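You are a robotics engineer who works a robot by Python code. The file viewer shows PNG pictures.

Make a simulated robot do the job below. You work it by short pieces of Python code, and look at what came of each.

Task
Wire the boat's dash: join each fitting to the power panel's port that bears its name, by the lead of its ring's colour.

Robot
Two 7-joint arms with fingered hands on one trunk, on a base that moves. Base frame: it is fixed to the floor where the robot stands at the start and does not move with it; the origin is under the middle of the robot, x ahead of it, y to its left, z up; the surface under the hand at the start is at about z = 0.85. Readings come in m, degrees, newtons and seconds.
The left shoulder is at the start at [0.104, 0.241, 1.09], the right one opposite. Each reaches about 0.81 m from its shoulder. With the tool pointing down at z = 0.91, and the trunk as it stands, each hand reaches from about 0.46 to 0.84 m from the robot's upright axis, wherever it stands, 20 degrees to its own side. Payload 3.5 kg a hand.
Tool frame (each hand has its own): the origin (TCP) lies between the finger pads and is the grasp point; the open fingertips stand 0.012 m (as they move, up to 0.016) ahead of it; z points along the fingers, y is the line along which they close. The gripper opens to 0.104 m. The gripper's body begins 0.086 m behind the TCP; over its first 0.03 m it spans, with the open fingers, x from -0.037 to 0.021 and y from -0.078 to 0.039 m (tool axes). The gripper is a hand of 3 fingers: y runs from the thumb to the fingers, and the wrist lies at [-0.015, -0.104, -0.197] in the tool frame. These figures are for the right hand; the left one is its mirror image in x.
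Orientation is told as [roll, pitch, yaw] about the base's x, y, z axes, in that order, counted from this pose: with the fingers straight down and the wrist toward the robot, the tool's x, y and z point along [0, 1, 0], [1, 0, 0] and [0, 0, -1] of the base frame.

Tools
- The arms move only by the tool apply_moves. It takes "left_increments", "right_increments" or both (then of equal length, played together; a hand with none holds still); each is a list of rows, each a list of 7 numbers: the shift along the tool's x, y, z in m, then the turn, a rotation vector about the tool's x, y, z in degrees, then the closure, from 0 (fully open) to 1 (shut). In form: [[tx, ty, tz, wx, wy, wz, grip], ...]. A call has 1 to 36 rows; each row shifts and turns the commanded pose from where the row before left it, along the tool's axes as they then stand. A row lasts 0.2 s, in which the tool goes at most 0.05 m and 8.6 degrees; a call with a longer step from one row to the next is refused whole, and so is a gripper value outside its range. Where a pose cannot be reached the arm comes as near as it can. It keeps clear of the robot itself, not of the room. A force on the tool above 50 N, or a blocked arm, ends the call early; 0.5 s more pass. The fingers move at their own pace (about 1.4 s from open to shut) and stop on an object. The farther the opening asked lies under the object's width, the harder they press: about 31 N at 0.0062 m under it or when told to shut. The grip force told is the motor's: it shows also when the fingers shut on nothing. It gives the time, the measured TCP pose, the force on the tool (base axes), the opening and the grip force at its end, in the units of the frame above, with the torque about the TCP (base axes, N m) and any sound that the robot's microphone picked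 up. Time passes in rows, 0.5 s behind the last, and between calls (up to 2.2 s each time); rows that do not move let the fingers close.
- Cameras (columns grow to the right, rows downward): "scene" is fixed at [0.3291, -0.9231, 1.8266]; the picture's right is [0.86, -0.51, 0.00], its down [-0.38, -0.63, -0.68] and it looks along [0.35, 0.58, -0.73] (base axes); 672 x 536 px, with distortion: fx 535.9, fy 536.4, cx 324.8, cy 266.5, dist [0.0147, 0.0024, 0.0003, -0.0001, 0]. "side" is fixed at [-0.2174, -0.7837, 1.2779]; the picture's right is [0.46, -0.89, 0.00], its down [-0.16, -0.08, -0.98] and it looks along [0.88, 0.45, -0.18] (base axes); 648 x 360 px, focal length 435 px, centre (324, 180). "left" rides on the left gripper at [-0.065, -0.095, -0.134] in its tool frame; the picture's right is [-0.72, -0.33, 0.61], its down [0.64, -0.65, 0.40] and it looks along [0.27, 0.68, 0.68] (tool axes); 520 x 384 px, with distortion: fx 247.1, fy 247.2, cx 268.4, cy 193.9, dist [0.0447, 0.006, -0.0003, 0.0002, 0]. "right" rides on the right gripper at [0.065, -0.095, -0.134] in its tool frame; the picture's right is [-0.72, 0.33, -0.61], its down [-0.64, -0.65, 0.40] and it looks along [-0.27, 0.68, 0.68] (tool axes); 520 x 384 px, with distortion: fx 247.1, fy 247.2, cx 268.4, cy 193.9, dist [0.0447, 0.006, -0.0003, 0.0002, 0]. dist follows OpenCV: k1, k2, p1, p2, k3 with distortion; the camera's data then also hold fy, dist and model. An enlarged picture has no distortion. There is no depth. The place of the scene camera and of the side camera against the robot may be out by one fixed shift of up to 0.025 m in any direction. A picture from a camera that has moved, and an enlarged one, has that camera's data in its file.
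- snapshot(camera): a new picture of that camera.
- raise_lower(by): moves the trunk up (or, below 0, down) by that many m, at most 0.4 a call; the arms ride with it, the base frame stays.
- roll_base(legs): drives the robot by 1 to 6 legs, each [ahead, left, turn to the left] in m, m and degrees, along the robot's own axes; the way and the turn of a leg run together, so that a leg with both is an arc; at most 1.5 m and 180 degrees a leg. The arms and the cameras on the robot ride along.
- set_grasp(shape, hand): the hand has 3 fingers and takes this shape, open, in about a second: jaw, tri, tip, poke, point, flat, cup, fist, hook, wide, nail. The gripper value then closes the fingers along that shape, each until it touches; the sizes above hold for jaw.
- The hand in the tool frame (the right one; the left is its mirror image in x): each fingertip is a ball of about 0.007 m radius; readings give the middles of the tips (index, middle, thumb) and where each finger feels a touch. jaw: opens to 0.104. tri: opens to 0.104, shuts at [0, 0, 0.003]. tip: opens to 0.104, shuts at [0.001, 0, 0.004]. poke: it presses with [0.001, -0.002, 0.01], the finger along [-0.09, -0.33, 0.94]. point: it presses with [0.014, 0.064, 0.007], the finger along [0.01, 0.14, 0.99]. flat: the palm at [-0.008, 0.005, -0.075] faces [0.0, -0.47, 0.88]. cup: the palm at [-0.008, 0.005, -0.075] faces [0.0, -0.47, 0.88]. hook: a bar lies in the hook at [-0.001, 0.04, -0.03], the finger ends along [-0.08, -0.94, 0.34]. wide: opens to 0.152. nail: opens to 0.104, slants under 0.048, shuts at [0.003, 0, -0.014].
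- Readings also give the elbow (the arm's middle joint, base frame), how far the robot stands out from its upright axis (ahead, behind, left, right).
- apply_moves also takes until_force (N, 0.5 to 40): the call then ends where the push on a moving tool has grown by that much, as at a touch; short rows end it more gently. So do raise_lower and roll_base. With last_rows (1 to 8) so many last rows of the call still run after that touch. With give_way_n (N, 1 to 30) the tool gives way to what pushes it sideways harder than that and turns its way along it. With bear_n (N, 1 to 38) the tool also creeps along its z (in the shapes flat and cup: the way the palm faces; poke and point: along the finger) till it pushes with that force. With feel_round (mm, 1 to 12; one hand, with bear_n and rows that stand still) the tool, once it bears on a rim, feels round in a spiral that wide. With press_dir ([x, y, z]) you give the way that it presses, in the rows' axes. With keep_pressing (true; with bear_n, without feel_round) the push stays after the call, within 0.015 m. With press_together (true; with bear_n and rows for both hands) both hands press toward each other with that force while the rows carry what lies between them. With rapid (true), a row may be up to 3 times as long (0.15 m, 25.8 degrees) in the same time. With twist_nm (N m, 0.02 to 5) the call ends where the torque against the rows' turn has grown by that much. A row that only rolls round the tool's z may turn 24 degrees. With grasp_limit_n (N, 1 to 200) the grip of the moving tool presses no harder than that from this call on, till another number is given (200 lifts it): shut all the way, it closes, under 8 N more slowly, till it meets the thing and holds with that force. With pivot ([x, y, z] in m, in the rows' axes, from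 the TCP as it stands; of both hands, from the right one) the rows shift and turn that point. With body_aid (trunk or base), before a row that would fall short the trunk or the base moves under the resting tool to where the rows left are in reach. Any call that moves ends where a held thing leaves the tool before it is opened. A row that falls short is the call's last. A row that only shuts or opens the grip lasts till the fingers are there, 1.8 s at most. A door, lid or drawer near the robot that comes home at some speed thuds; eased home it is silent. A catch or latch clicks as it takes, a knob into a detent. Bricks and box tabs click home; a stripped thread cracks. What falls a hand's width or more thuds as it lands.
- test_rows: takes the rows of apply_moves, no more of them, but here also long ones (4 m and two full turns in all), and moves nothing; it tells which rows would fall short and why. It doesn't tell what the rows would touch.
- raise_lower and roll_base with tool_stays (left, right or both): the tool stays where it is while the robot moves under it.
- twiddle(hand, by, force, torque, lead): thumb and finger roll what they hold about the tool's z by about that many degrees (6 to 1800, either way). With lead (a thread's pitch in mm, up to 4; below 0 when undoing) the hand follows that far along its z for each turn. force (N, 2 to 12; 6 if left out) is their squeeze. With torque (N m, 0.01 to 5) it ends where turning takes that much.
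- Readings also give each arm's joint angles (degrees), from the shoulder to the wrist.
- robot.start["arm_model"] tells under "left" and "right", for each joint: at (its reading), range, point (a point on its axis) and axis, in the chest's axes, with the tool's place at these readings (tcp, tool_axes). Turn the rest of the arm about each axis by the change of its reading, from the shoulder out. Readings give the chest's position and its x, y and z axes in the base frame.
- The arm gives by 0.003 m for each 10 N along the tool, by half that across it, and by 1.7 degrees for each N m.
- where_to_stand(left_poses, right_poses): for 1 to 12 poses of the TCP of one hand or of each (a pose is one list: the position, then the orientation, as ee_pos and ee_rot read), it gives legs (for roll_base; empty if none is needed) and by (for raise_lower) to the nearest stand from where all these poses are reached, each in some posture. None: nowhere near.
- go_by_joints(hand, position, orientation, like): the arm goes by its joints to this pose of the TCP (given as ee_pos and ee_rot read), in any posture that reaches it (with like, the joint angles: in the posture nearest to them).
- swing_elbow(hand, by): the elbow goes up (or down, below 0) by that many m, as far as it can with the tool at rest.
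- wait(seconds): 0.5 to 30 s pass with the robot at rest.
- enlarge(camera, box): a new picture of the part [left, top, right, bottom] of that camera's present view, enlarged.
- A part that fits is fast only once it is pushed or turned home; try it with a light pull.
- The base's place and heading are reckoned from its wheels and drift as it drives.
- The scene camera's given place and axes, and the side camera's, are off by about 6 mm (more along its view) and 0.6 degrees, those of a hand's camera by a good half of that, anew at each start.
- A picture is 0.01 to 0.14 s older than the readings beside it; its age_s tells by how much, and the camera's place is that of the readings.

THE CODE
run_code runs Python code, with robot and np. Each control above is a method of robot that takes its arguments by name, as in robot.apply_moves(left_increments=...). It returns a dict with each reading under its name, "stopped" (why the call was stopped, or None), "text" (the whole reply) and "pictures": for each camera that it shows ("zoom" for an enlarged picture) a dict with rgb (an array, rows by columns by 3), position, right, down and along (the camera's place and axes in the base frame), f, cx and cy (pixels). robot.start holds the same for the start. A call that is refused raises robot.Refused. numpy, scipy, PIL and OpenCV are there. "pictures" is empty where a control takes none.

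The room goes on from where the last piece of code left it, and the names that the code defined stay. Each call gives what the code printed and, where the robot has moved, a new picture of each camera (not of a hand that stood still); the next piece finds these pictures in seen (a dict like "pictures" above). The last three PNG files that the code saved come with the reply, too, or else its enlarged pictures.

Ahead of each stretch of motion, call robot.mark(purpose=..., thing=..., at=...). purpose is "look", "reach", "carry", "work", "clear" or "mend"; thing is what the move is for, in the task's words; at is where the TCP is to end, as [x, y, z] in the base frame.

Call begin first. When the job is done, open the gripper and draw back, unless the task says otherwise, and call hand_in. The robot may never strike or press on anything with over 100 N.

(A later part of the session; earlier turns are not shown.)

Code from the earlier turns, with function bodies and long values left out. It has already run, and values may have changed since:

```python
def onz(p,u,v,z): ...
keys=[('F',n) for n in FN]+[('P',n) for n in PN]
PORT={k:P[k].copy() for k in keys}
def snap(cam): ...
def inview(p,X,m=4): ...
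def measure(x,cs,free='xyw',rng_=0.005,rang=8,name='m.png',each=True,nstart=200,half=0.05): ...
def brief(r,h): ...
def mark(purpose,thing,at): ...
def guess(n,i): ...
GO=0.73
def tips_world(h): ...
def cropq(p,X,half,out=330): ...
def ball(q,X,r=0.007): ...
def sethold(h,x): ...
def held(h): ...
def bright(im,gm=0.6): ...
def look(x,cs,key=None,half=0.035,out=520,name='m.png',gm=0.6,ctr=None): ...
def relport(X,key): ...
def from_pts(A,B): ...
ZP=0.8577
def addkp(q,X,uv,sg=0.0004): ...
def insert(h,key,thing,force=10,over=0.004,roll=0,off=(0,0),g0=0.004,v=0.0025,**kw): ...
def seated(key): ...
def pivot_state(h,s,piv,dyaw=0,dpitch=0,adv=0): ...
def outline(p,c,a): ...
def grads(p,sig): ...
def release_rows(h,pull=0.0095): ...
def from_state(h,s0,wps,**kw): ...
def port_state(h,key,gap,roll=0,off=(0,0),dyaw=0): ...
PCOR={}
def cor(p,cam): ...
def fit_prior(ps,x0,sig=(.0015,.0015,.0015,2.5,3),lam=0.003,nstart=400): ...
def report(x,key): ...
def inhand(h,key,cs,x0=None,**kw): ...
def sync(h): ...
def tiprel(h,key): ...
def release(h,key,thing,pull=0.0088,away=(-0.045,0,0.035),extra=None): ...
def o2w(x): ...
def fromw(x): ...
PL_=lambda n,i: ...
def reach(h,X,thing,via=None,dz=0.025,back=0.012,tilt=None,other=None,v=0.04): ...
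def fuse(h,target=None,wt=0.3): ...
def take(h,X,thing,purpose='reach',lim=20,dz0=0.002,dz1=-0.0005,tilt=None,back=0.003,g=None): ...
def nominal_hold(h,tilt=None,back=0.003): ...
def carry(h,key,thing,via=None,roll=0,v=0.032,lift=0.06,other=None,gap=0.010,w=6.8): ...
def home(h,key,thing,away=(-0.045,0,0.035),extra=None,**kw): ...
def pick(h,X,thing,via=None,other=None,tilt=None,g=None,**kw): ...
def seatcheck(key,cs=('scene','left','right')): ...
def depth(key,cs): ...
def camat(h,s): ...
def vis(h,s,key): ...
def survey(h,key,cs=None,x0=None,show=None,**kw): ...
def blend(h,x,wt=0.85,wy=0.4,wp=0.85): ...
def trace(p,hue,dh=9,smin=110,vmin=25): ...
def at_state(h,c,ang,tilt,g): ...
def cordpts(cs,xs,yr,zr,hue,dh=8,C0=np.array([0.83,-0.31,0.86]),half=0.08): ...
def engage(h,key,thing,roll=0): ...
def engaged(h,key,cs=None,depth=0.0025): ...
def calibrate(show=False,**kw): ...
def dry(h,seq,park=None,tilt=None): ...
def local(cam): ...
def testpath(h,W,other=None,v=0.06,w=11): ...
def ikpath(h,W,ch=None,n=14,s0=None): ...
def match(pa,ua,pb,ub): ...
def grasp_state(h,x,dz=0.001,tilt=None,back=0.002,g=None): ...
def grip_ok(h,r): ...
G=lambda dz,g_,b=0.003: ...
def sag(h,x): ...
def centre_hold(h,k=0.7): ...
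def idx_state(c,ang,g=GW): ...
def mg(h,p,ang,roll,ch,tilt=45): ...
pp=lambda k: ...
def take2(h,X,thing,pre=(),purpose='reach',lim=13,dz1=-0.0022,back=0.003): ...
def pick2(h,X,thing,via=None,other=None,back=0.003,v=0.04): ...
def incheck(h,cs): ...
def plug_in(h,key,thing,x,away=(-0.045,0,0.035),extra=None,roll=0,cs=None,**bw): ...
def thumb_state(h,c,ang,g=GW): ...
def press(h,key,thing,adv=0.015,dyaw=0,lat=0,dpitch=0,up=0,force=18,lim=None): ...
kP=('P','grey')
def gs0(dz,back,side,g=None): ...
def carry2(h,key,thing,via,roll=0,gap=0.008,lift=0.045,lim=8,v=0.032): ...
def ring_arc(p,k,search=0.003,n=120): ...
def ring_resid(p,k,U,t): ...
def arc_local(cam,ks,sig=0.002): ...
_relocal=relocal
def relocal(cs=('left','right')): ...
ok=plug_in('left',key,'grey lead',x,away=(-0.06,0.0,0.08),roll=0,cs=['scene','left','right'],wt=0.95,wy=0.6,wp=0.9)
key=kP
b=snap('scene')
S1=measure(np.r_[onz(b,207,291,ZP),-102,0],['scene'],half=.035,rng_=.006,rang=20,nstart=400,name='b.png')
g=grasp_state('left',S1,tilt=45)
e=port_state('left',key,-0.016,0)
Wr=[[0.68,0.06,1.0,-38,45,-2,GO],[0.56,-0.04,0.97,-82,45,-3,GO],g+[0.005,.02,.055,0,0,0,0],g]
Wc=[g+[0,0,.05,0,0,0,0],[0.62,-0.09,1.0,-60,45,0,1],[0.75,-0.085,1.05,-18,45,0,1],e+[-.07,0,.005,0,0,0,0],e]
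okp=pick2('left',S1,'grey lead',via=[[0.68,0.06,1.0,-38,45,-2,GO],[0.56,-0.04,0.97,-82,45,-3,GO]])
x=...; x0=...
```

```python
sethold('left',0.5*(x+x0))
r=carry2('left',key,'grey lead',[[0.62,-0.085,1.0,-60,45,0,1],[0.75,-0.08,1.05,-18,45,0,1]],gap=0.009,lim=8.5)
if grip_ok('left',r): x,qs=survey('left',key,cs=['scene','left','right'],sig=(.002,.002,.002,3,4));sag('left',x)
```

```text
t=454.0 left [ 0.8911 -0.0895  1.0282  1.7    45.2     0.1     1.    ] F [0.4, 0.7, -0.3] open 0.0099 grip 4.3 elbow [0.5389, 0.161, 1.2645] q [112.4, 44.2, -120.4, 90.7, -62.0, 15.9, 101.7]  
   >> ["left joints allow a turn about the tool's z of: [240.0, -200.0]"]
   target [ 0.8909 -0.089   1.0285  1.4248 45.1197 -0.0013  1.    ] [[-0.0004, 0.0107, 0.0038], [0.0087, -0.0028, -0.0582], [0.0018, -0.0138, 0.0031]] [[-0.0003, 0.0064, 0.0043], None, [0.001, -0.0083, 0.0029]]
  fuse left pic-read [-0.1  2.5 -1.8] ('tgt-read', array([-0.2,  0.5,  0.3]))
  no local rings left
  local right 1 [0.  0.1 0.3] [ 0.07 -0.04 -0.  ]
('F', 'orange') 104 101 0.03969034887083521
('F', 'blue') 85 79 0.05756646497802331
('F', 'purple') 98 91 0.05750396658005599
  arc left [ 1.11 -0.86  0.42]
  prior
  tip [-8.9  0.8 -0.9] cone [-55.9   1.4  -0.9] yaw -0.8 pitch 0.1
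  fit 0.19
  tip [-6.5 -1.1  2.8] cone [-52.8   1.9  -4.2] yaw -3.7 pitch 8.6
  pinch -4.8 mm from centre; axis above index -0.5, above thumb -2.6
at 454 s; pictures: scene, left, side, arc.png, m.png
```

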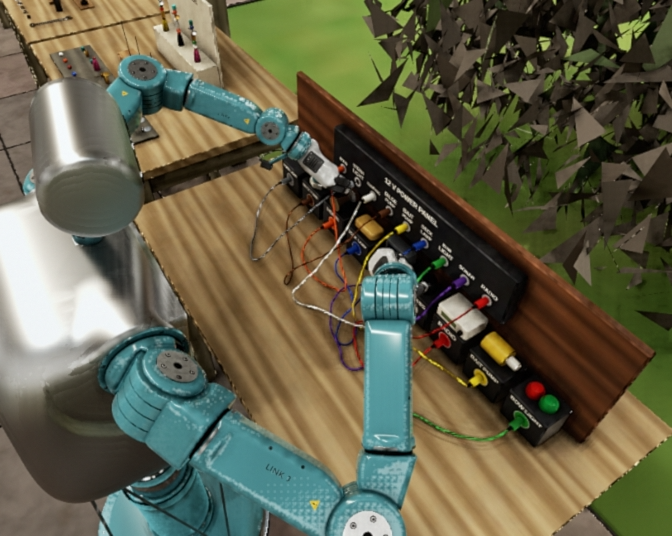

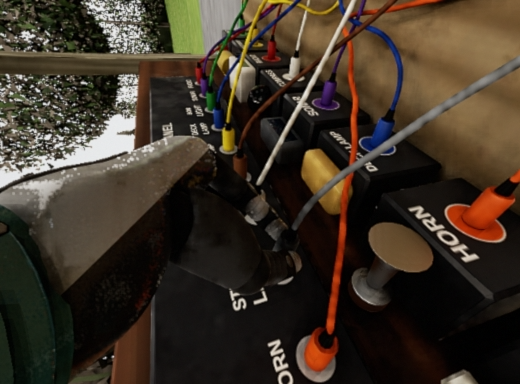

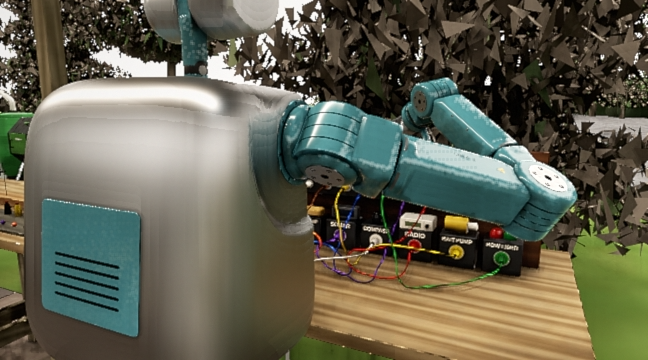

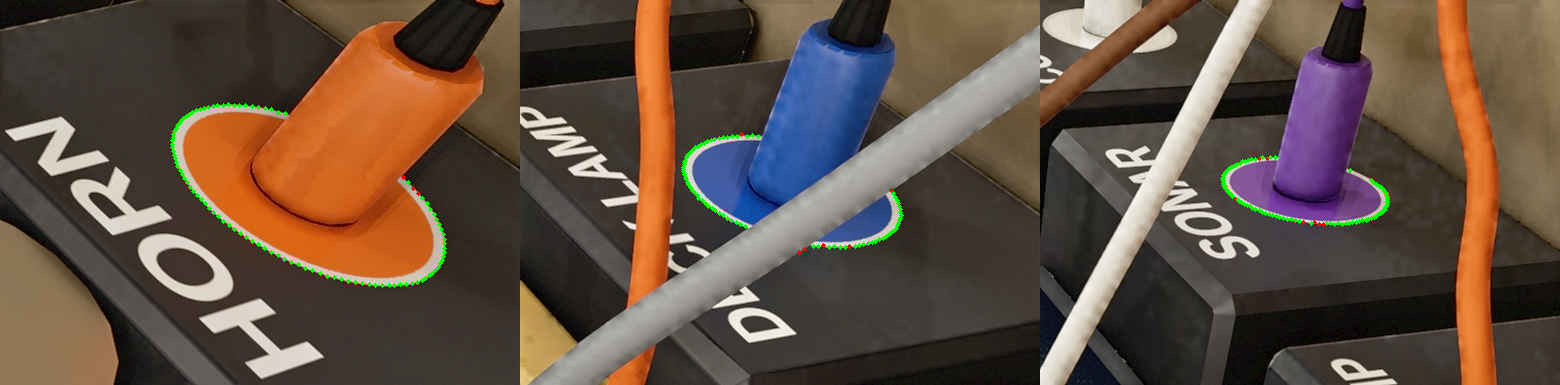

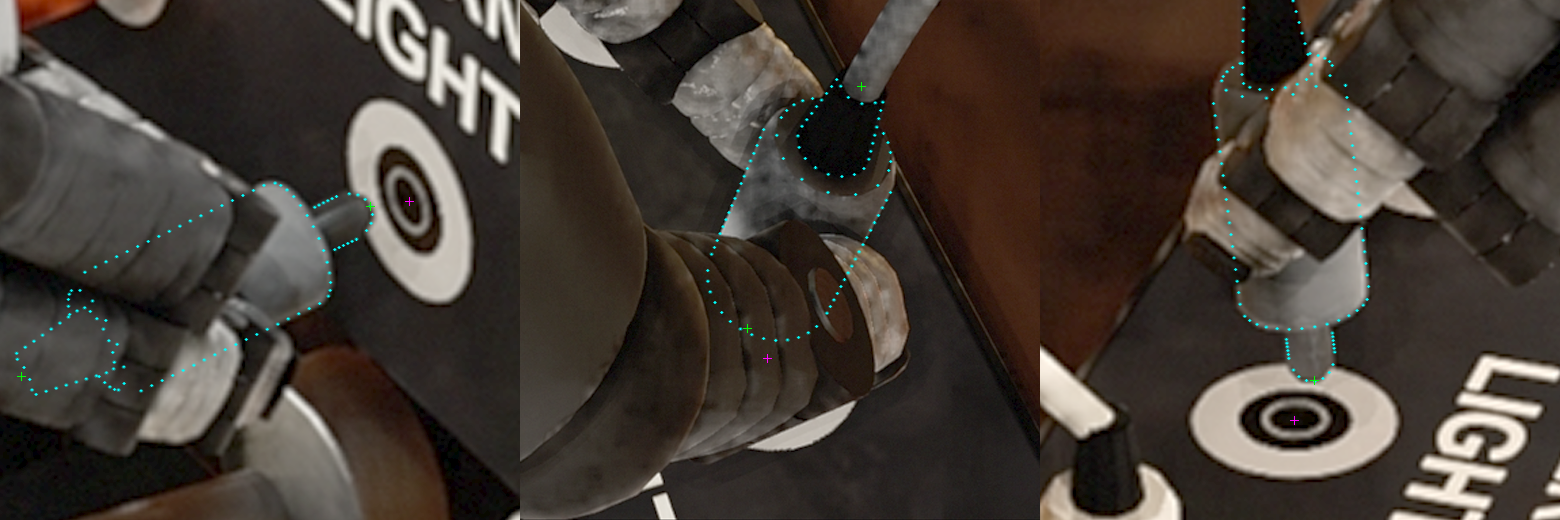

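```python
import inspect
print(key)
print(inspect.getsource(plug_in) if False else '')
fuse('left')
x,qs=survey('left',key,cs=['scene','left','right'],x0=x,sig=(.001,.001,.001,3,3))
print(x,qs)
```

```text
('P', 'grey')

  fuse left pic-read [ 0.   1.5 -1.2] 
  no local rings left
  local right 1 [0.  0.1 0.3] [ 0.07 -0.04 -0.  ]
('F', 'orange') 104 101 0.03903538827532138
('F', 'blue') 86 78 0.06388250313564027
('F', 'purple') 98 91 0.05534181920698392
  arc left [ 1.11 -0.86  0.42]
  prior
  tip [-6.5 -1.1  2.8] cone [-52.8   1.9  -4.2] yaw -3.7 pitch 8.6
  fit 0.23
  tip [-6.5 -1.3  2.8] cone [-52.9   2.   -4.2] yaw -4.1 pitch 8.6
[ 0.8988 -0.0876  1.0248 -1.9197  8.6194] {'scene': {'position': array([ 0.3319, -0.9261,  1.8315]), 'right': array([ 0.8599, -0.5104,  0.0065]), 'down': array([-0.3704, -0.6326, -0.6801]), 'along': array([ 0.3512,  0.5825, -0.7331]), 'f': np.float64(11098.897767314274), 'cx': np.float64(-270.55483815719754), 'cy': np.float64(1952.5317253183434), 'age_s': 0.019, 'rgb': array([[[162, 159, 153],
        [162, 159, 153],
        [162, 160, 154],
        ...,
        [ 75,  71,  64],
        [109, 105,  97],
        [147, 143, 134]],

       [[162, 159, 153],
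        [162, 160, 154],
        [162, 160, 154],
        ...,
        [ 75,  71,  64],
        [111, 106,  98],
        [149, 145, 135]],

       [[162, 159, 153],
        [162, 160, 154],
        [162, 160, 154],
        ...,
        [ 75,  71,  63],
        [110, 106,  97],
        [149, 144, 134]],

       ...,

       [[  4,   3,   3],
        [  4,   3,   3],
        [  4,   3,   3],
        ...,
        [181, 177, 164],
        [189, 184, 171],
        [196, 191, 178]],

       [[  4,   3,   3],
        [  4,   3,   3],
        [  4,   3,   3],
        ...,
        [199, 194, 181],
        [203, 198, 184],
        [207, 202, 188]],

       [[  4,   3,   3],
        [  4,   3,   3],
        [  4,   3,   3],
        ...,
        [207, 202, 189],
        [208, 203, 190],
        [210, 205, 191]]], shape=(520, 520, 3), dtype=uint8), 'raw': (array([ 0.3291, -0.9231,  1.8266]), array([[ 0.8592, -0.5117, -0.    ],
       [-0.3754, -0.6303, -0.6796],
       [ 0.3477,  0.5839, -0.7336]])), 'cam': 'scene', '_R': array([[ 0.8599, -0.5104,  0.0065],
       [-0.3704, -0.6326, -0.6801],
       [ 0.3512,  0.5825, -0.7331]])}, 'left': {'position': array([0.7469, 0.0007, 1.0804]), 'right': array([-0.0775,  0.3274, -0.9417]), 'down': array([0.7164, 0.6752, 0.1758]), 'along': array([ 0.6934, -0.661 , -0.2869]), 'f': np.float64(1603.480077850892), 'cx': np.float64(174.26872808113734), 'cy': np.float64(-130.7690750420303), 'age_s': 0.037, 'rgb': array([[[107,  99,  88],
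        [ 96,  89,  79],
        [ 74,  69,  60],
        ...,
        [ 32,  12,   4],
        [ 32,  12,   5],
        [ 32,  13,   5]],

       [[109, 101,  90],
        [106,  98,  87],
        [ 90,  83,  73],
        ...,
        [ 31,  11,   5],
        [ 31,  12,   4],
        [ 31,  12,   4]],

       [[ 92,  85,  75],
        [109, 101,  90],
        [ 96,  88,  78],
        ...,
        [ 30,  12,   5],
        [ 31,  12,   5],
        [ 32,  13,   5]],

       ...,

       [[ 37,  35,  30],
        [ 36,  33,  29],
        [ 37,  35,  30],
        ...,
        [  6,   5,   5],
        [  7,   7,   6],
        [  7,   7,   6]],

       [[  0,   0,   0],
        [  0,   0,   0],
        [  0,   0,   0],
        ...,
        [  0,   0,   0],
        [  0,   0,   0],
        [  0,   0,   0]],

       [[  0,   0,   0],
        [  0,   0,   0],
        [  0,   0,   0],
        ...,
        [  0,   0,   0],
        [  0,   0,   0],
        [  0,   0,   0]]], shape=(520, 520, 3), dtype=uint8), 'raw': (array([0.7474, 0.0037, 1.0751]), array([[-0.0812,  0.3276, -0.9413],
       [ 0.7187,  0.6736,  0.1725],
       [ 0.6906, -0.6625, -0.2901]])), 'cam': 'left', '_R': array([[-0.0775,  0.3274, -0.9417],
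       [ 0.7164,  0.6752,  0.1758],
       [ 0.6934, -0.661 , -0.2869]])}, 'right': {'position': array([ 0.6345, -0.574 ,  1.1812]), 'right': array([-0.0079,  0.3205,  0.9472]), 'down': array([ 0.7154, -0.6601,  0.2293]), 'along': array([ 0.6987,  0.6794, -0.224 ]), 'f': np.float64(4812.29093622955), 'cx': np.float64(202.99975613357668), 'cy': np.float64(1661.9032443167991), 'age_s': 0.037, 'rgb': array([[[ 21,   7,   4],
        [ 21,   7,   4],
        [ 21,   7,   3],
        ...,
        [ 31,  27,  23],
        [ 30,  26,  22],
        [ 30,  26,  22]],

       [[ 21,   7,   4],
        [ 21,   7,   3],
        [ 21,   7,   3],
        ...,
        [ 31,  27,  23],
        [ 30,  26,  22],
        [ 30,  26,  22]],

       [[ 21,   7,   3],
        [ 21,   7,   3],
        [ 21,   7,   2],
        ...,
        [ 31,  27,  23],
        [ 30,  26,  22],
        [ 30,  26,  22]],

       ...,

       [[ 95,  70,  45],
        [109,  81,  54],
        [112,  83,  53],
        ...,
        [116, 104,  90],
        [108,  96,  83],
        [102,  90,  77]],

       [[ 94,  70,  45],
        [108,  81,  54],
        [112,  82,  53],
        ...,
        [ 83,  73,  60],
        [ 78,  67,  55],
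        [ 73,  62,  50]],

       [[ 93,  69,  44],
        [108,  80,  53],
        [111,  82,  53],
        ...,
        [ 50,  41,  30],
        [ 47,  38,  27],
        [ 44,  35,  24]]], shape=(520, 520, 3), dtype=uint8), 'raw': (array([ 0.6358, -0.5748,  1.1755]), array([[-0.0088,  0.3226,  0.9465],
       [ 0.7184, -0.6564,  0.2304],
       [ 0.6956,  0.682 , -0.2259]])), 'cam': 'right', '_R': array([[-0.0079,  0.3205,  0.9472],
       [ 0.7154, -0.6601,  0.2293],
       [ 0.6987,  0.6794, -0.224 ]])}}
at 454 s; pictures: arc.png, m.png
```

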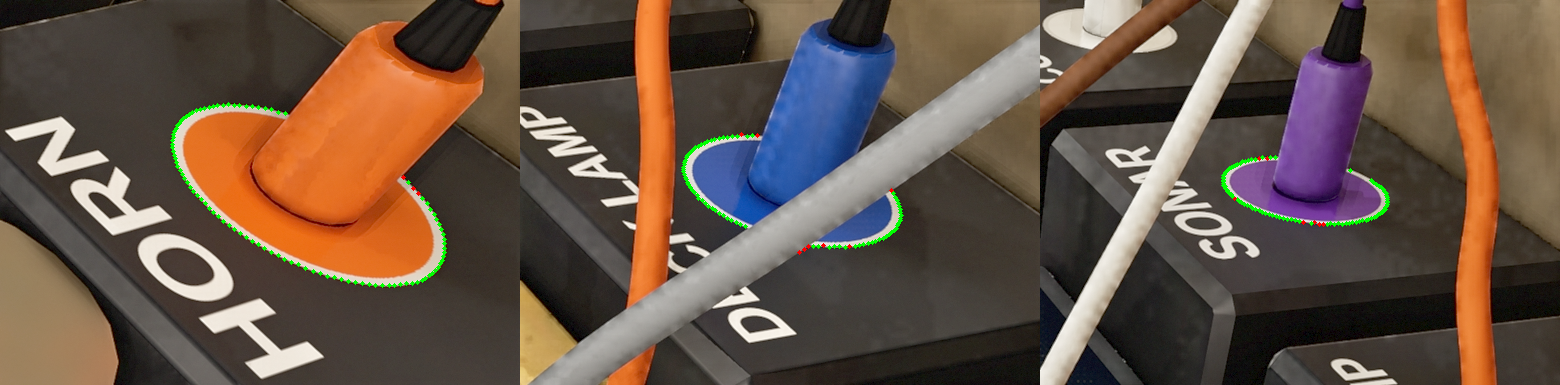

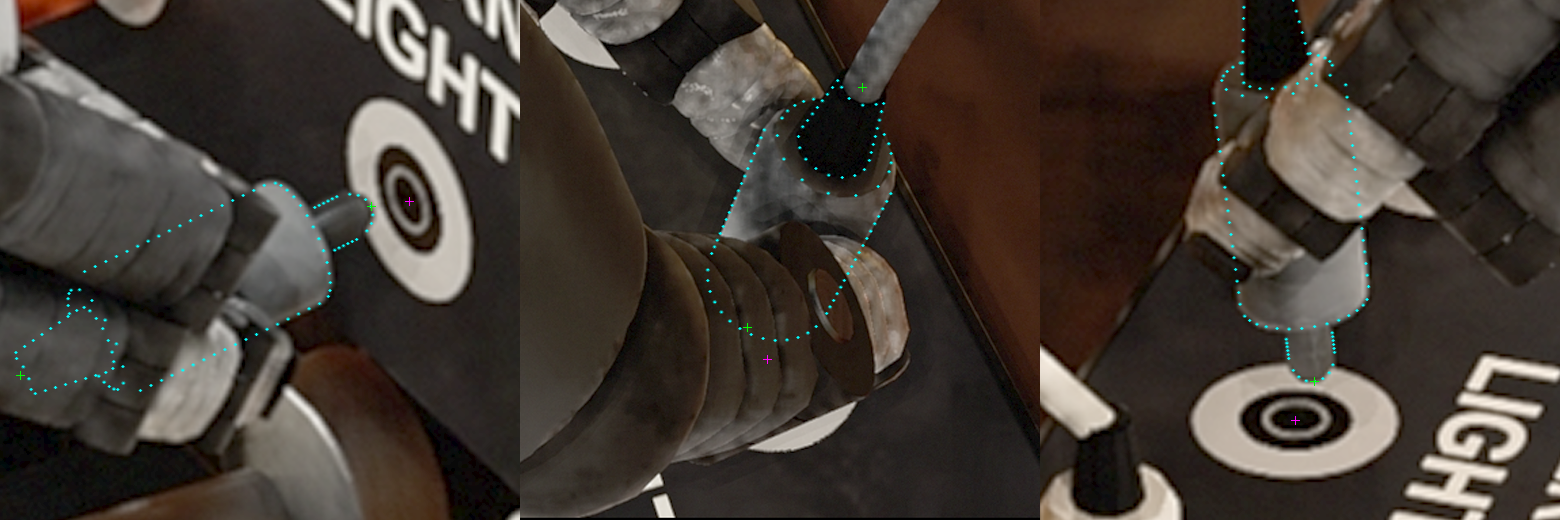

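```python
ok=plug_in('left',key,'grey lead',x,away=(-0.08,0.03,0.09),roll=0,cs=['scene','left','right'],wt=1,wy=0.7,wp=1)
print(ok)
```

```text
tip [-6.5 -1.3  2.8] cone [-52.9   1.2  -4.2] yaw -3.1 pitch 8.6
t=456.5 left [ 0.9024 -0.0872  1.0271  3.3    36.7     0.2     1.    ] F [-2.9, -0.1, -0.7] open 0.0104 grip 7.8 elbow [0.5525, 0.1429, 1.2602] q [110.5, 40.2, -115.7, 81.2, -54.6, 27.9, 100.4]  
   >> ["left joints allow a turn about the tool's z of: [260.0, -30.0]"]
tip rel. port [ 4.7 -0.5 -1.5] [[-0.0004, 0.0107, 0.0038], [0.0074, -0.0039, -0.0559], [0.0015, -0.0141, 0.0028]] [0.0, 0.01, 0.03]
  no local rings left
  local right 1 [0.  0.1 0.2] [ 0.07 -0.04  0.01]
('F', 'orange') 102 101 0.05311637857875577
('F', 'blue') 70 64 0.056586212708749015
('F', 'purple') 94 77 0.09273979404598141
  arc left [ 0.02  0.86 -0.71]
  prior
  tip [2.5 0.  0. ] cone [-44.5   0.    0. ] yaw 0.0 pitch 0.0
  fit 0.21
  tip [1.5 0.2 0. ] cone [-45.5   2.2  -0. ] yaw -2.4 pitch 0.1
t=458.4 left [ 0.9109 -0.0878  1.03    3.1    36.      0.2     1.    ] F [-14.4, -1.5, -0.5] open 0.0089 grip 16.2 elbow [0.5593, 0.1306, 1.2528] q [108.5, 38.4, -113.2, 76.5, -52.5, 30.8, 97.4]  
   >> ["left joints allow a turn about the tool's z of: [260.0, -30.0]", 'heard: snap']
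[0.02, 0.08, -0.03] [[-0.0016, 0.0097, 0.004], [0.0087, -0.0032, -0.0584], [0.0003, -0.0134, 0.0018]] [[-0.0009, 0.0071, 0.0034], None, [-0.001, -0.0079, 0.0036]]
t=461.3 left [ 0.8268 -0.0576  1.1185  3.4    36.6     0.2     0.73  ] F [-0.1, -0.2, 0.1] open 0.0292 grip 0.1 elbow [0.4841, 0.1936, 1.3096] q [129.6, 53.5, -120.8, 101.1, -59.8, 34.3, 112.9]  
   >> ["left joints allow a turn about the tool's z of: [320.0, -20.0]"]
  fuse left pic-read [-0.2 -0.2  0.3] 
True
at 461 s; pictures: scene, left, side, arc.png, m.png
```

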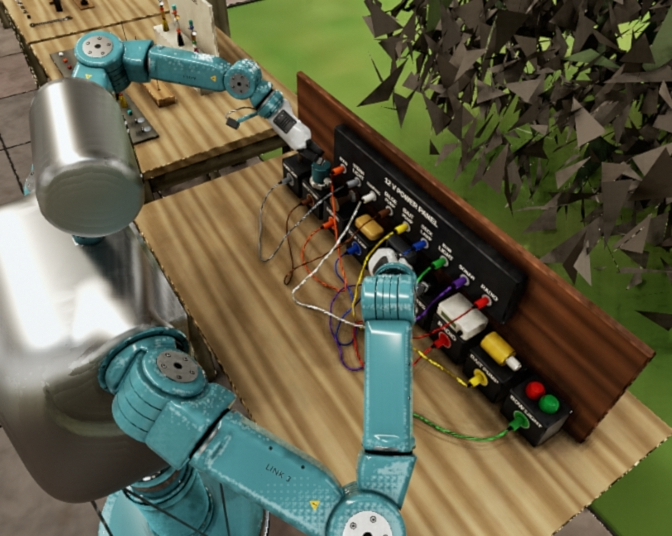

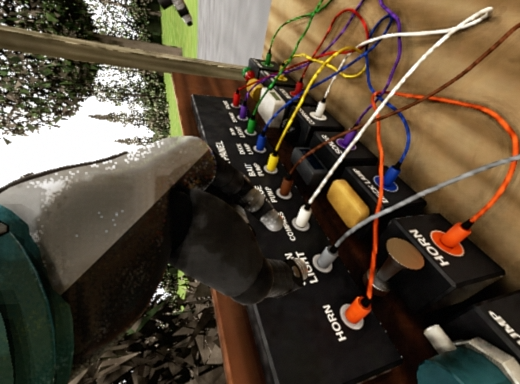

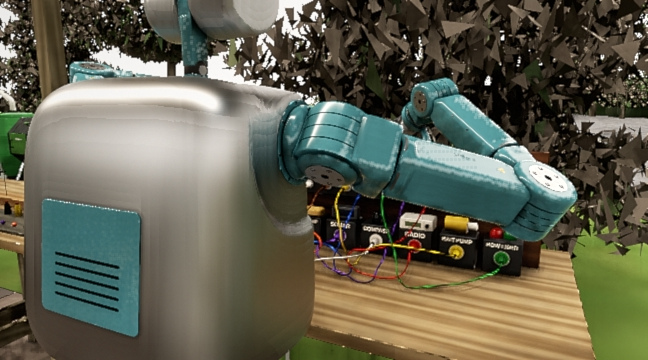

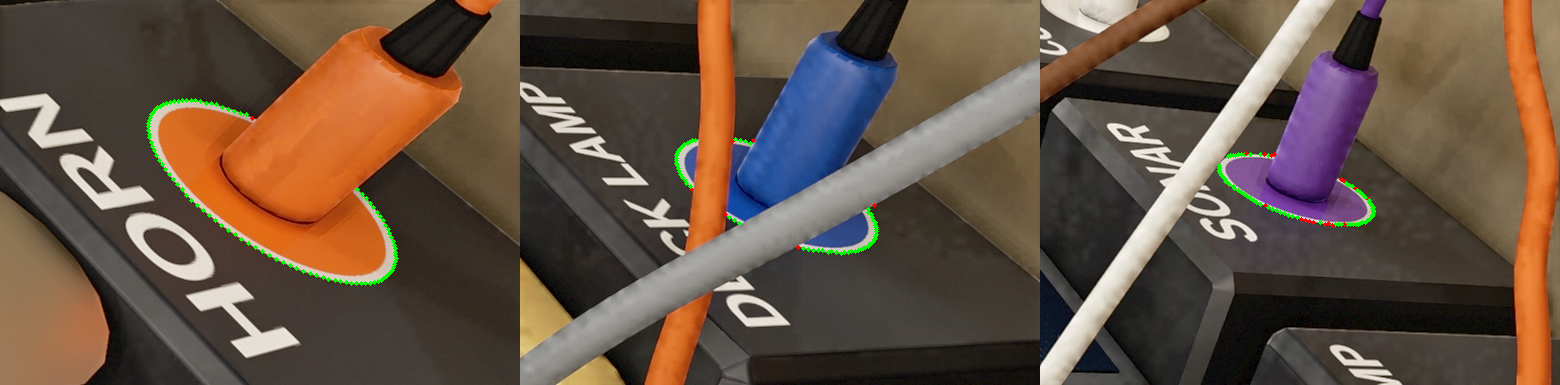

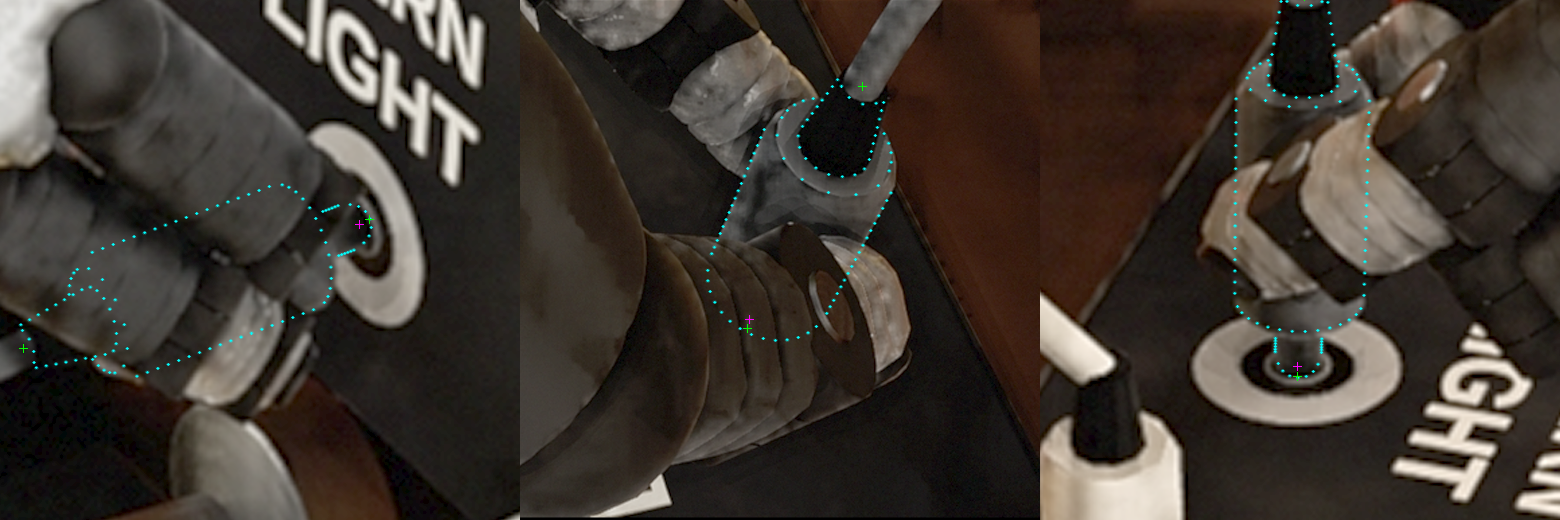

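```python
relocal()
print(depth(key,['scene','left','right']))
seatcheck(key)
```

```text
no local rings left
  no local rings right
('F', 'orange') 102 71 0.13468268328961294
('F', 'blue') 89 78 0.08309880233572237
('F', 'purple') 89 34 0.2887390182116367
  arc left [-0.11 -0.94 -0.16]
('F', 'red') 91 85 0.04516901364674808
('F', 'white') 98 96 0.05162790735876305
('F', 'purple') 103 97 0.05090311112498913
  arc right [0.46 0.75 0.7 ]
('P', 'grey') ['scene', 'left', 'right'] 0.37  tip [ 8.6 -0.  -0.1] cone [-38.3   3.3  -0.4] yaw -4.0 pitch 0.5
[ 0.9137 -0.0858  1.0251 -1.9011  0.483 ]
at 461 s; pictures: arc.png, seat.png
```

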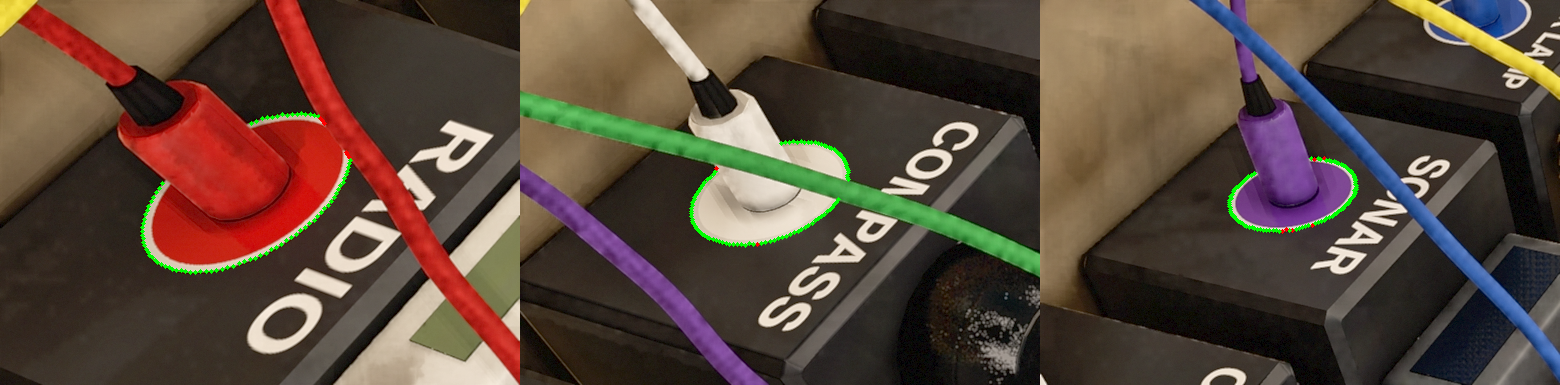

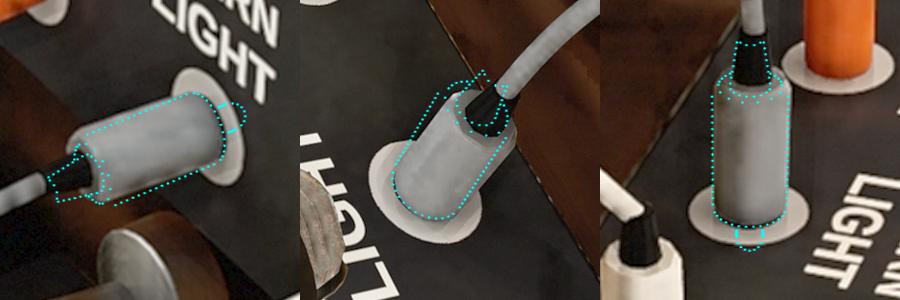

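```python
from PIL import Image
def enl(cam,box):
    r=robot.enlarge(camera=cam,box=box)
    return r['pictures']['zoom']['rgb']
a=enl('scene',[270,130,420,270]); b=enl('scene',[390,210,570,450])
Image.fromarray(a).save('f1.png'); Image.fromarray(b).save('f2.png')
r=robot.snapshot(camera='right')['pictures']['right']['rgb']
Image.fromarray(r).resize((1040,768),Image.LANCZOS).save('f3.png')
print(a.shape,b.shape)
```

```text
(538, 672, 3) (538, 672, 3)
at 461 s; pictures: f1.png, f2.png, f3.png
```

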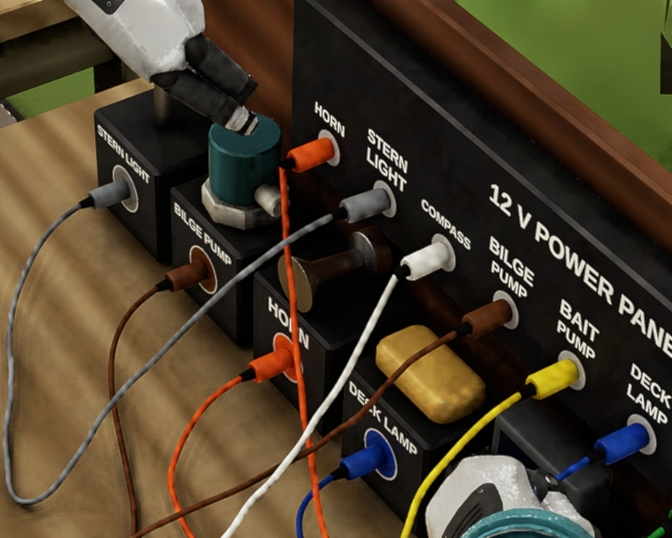

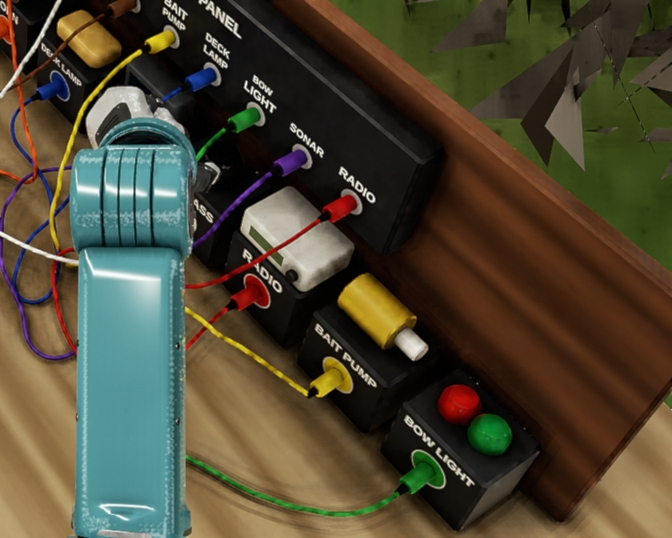

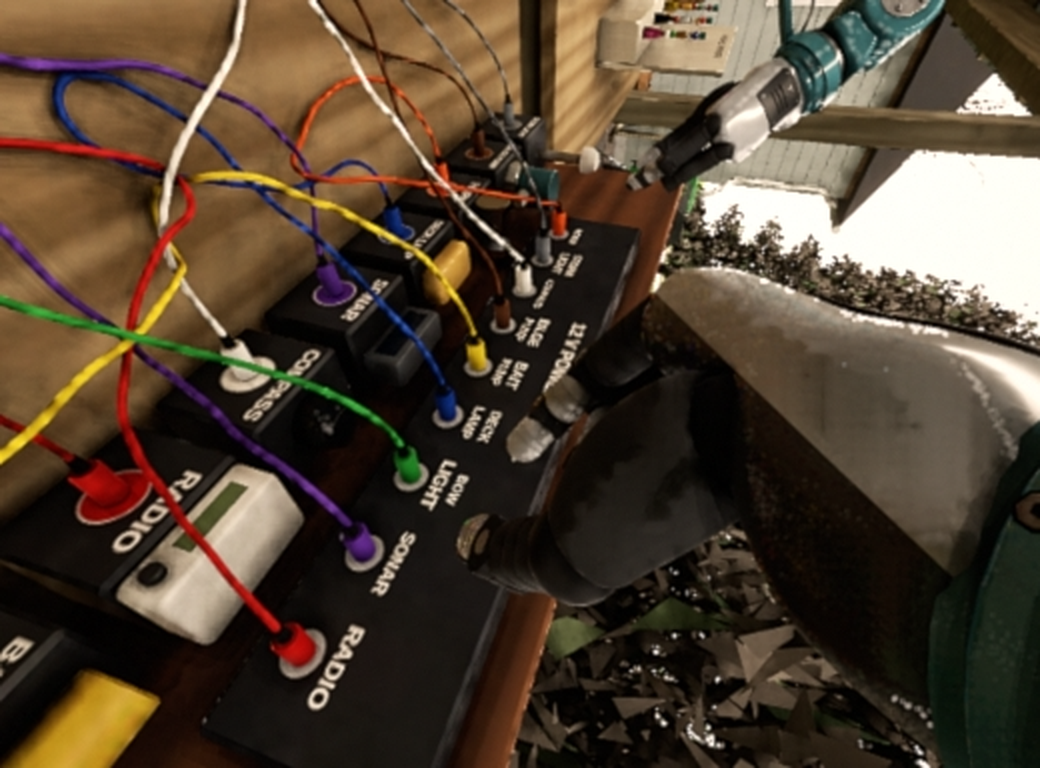

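```python
import cv2
from PIL import ImageDraw
full={c:robot.snapshot(camera=c)['pictures'][c] for c in ['scene','side','left','right']}
def pix(p,P):
    d=np.array(P)-np.array(p['position'])
    z=d@np.array(p['along'])
    return p['cx']+p['f']*(d@np.array(p['right']))/z, p['cy']+p['f']*(d@np.array(p['down']))/z, z
def tile(c,k,half=0.032,S=216):
    p=full[c]; P=np.array(PORT[k])+np.array([-0.012,0,0])
    u,v,z=pix(p,P); H,W=p['rgb'].shape[:2]
    if z<=0: return Image.new('RGB',(S,S))
    h=max(p['f']*half/z,10)
    if not(h*1.25<u<W-h*1.25 and h<v<H-h): return Image.new('RGB',(S,S))
    im=enl(c,[int(u-h*1.25),int(v-h),int(u+h*1.25),int(v+h)])
    im=Image.fromarray(im); w,hh=im.size
    im=im.crop(((w-hh)//2,0,(w+hh)//2,hh)).resize((S,S),Image.LANCZOS)
    ImageDraw.Draw(im).text((3,3),f'{c} {k[0]} {k[1]}',fill=(0,255,255))
    return im
for nm,side,cams_ in [('g1.png','P',['scene','left','right']),('g2.png','F',['scene','left','right','side'])]:
    ks=[k for k in PORT if k[0]==side]
    sh=Image.new('RGB',(216*9,216*len(cams_)))
    for j,c in enumerate(cams_):
        for i,k in enumerate(ks):
            sh.paste(tile(c,k),(216*i,216*j))
    sh.save(nm)
```

```text
at 461 s; pictures: g1.png, g2.png
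```

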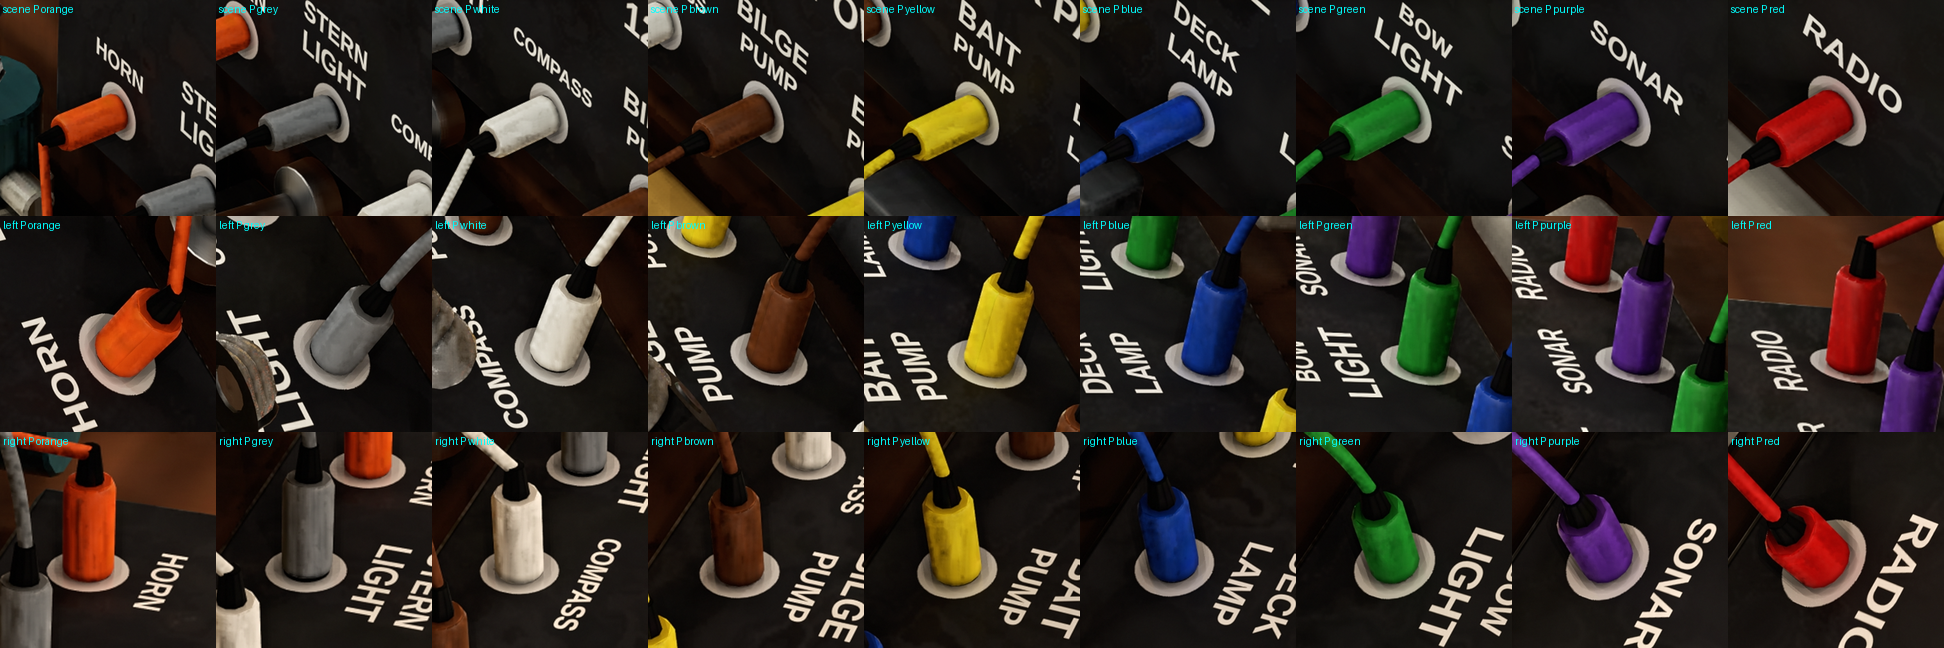

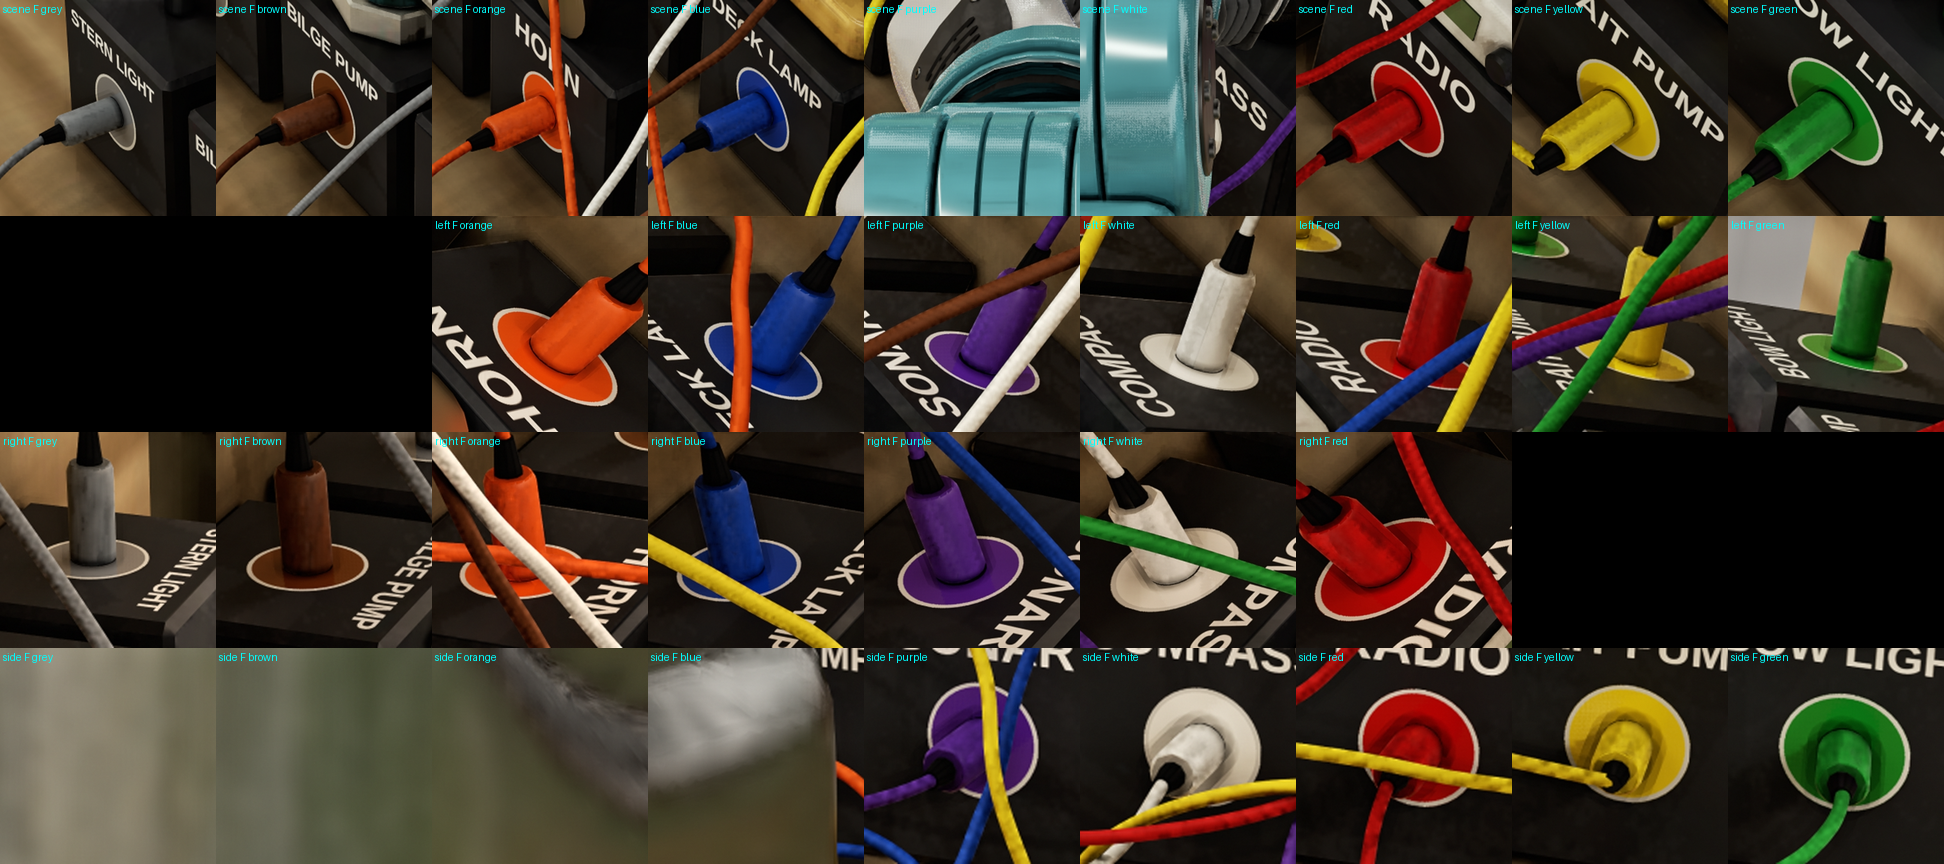

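```python
for c in ['orange','grey','white','brown','yellow','blue','green','purple','red']:
    try: depth(('P',c),['scene','right'])
    except Exception as e: print(c,e)
sh=Image.new('RGB',(480*4,480*2))
for i,c in enumerate(['orange','grey','white','brown']):
    sh.paste(tile('right',('P',c),half=0.026,S=480),(480*i,0))
    sh.paste(tile('scene',('P',c),half=0.026,S=480),(480*i,480))
sh.save('g3.png')
```

```text
('P', 'orange') ['scene', 'right'] 0.44  tip [9.5 0.  0.2] cone [-37.5   0.5  -0.8] yaw -0.6 pitch 1.2
('P', 'grey') ['scene', 'right'] 0.36  tip [ 8.5  0.8 -0.5] cone [-38.5   3.   -0.4] yaw -2.6 pitch -0.2
('P', 'white') ['scene', 'right'] 0.44  tip [ 8.2  2.8 -1.4] cone [-38.5  -2.7   0.3] yaw 6.7 pitch -2.0
('P', 'brown') ['scene', 'right'] 0.4  tip [9.5 0.1 0.2] cone [-37.5  -0.4  -0.5] yaw 0.6 pitch 0.9
('P', 'yellow') ['scene', 'right'] 0.53  tip [ 8.6  1.1 -0.5] cone [-38.4  -0.4  -0.4] yaw 1.9 pitch -0.2
('P', 'blue') ['scene', 'right'] 0.46  tip [ 8.7 -0.  -0. ] cone [-38.3   0.7  -0.2] yaw -0.8 pitch 0.2
('P', 'green') ['scene', 'right'] 0.51  tip [9.1 0.2 0. ] cone [-37.9   0.3  -0.3] yaw -0.1 pitch 0.4
('P', 'purple') ['scene', 'right'] 0.5  tip [ 9.1  0.5 -0.7] cone [-37.9  -0.1   0.1] yaw 0.8 pitch -1.0
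('P', 'red') ['scene', 'right'] 0.56  tip [ 8.9  0.1 -0.2] cone [-38.1   0.    0.1] yaw 0.1 pitch -0.5
at 461 s; pictures: g3.png
```

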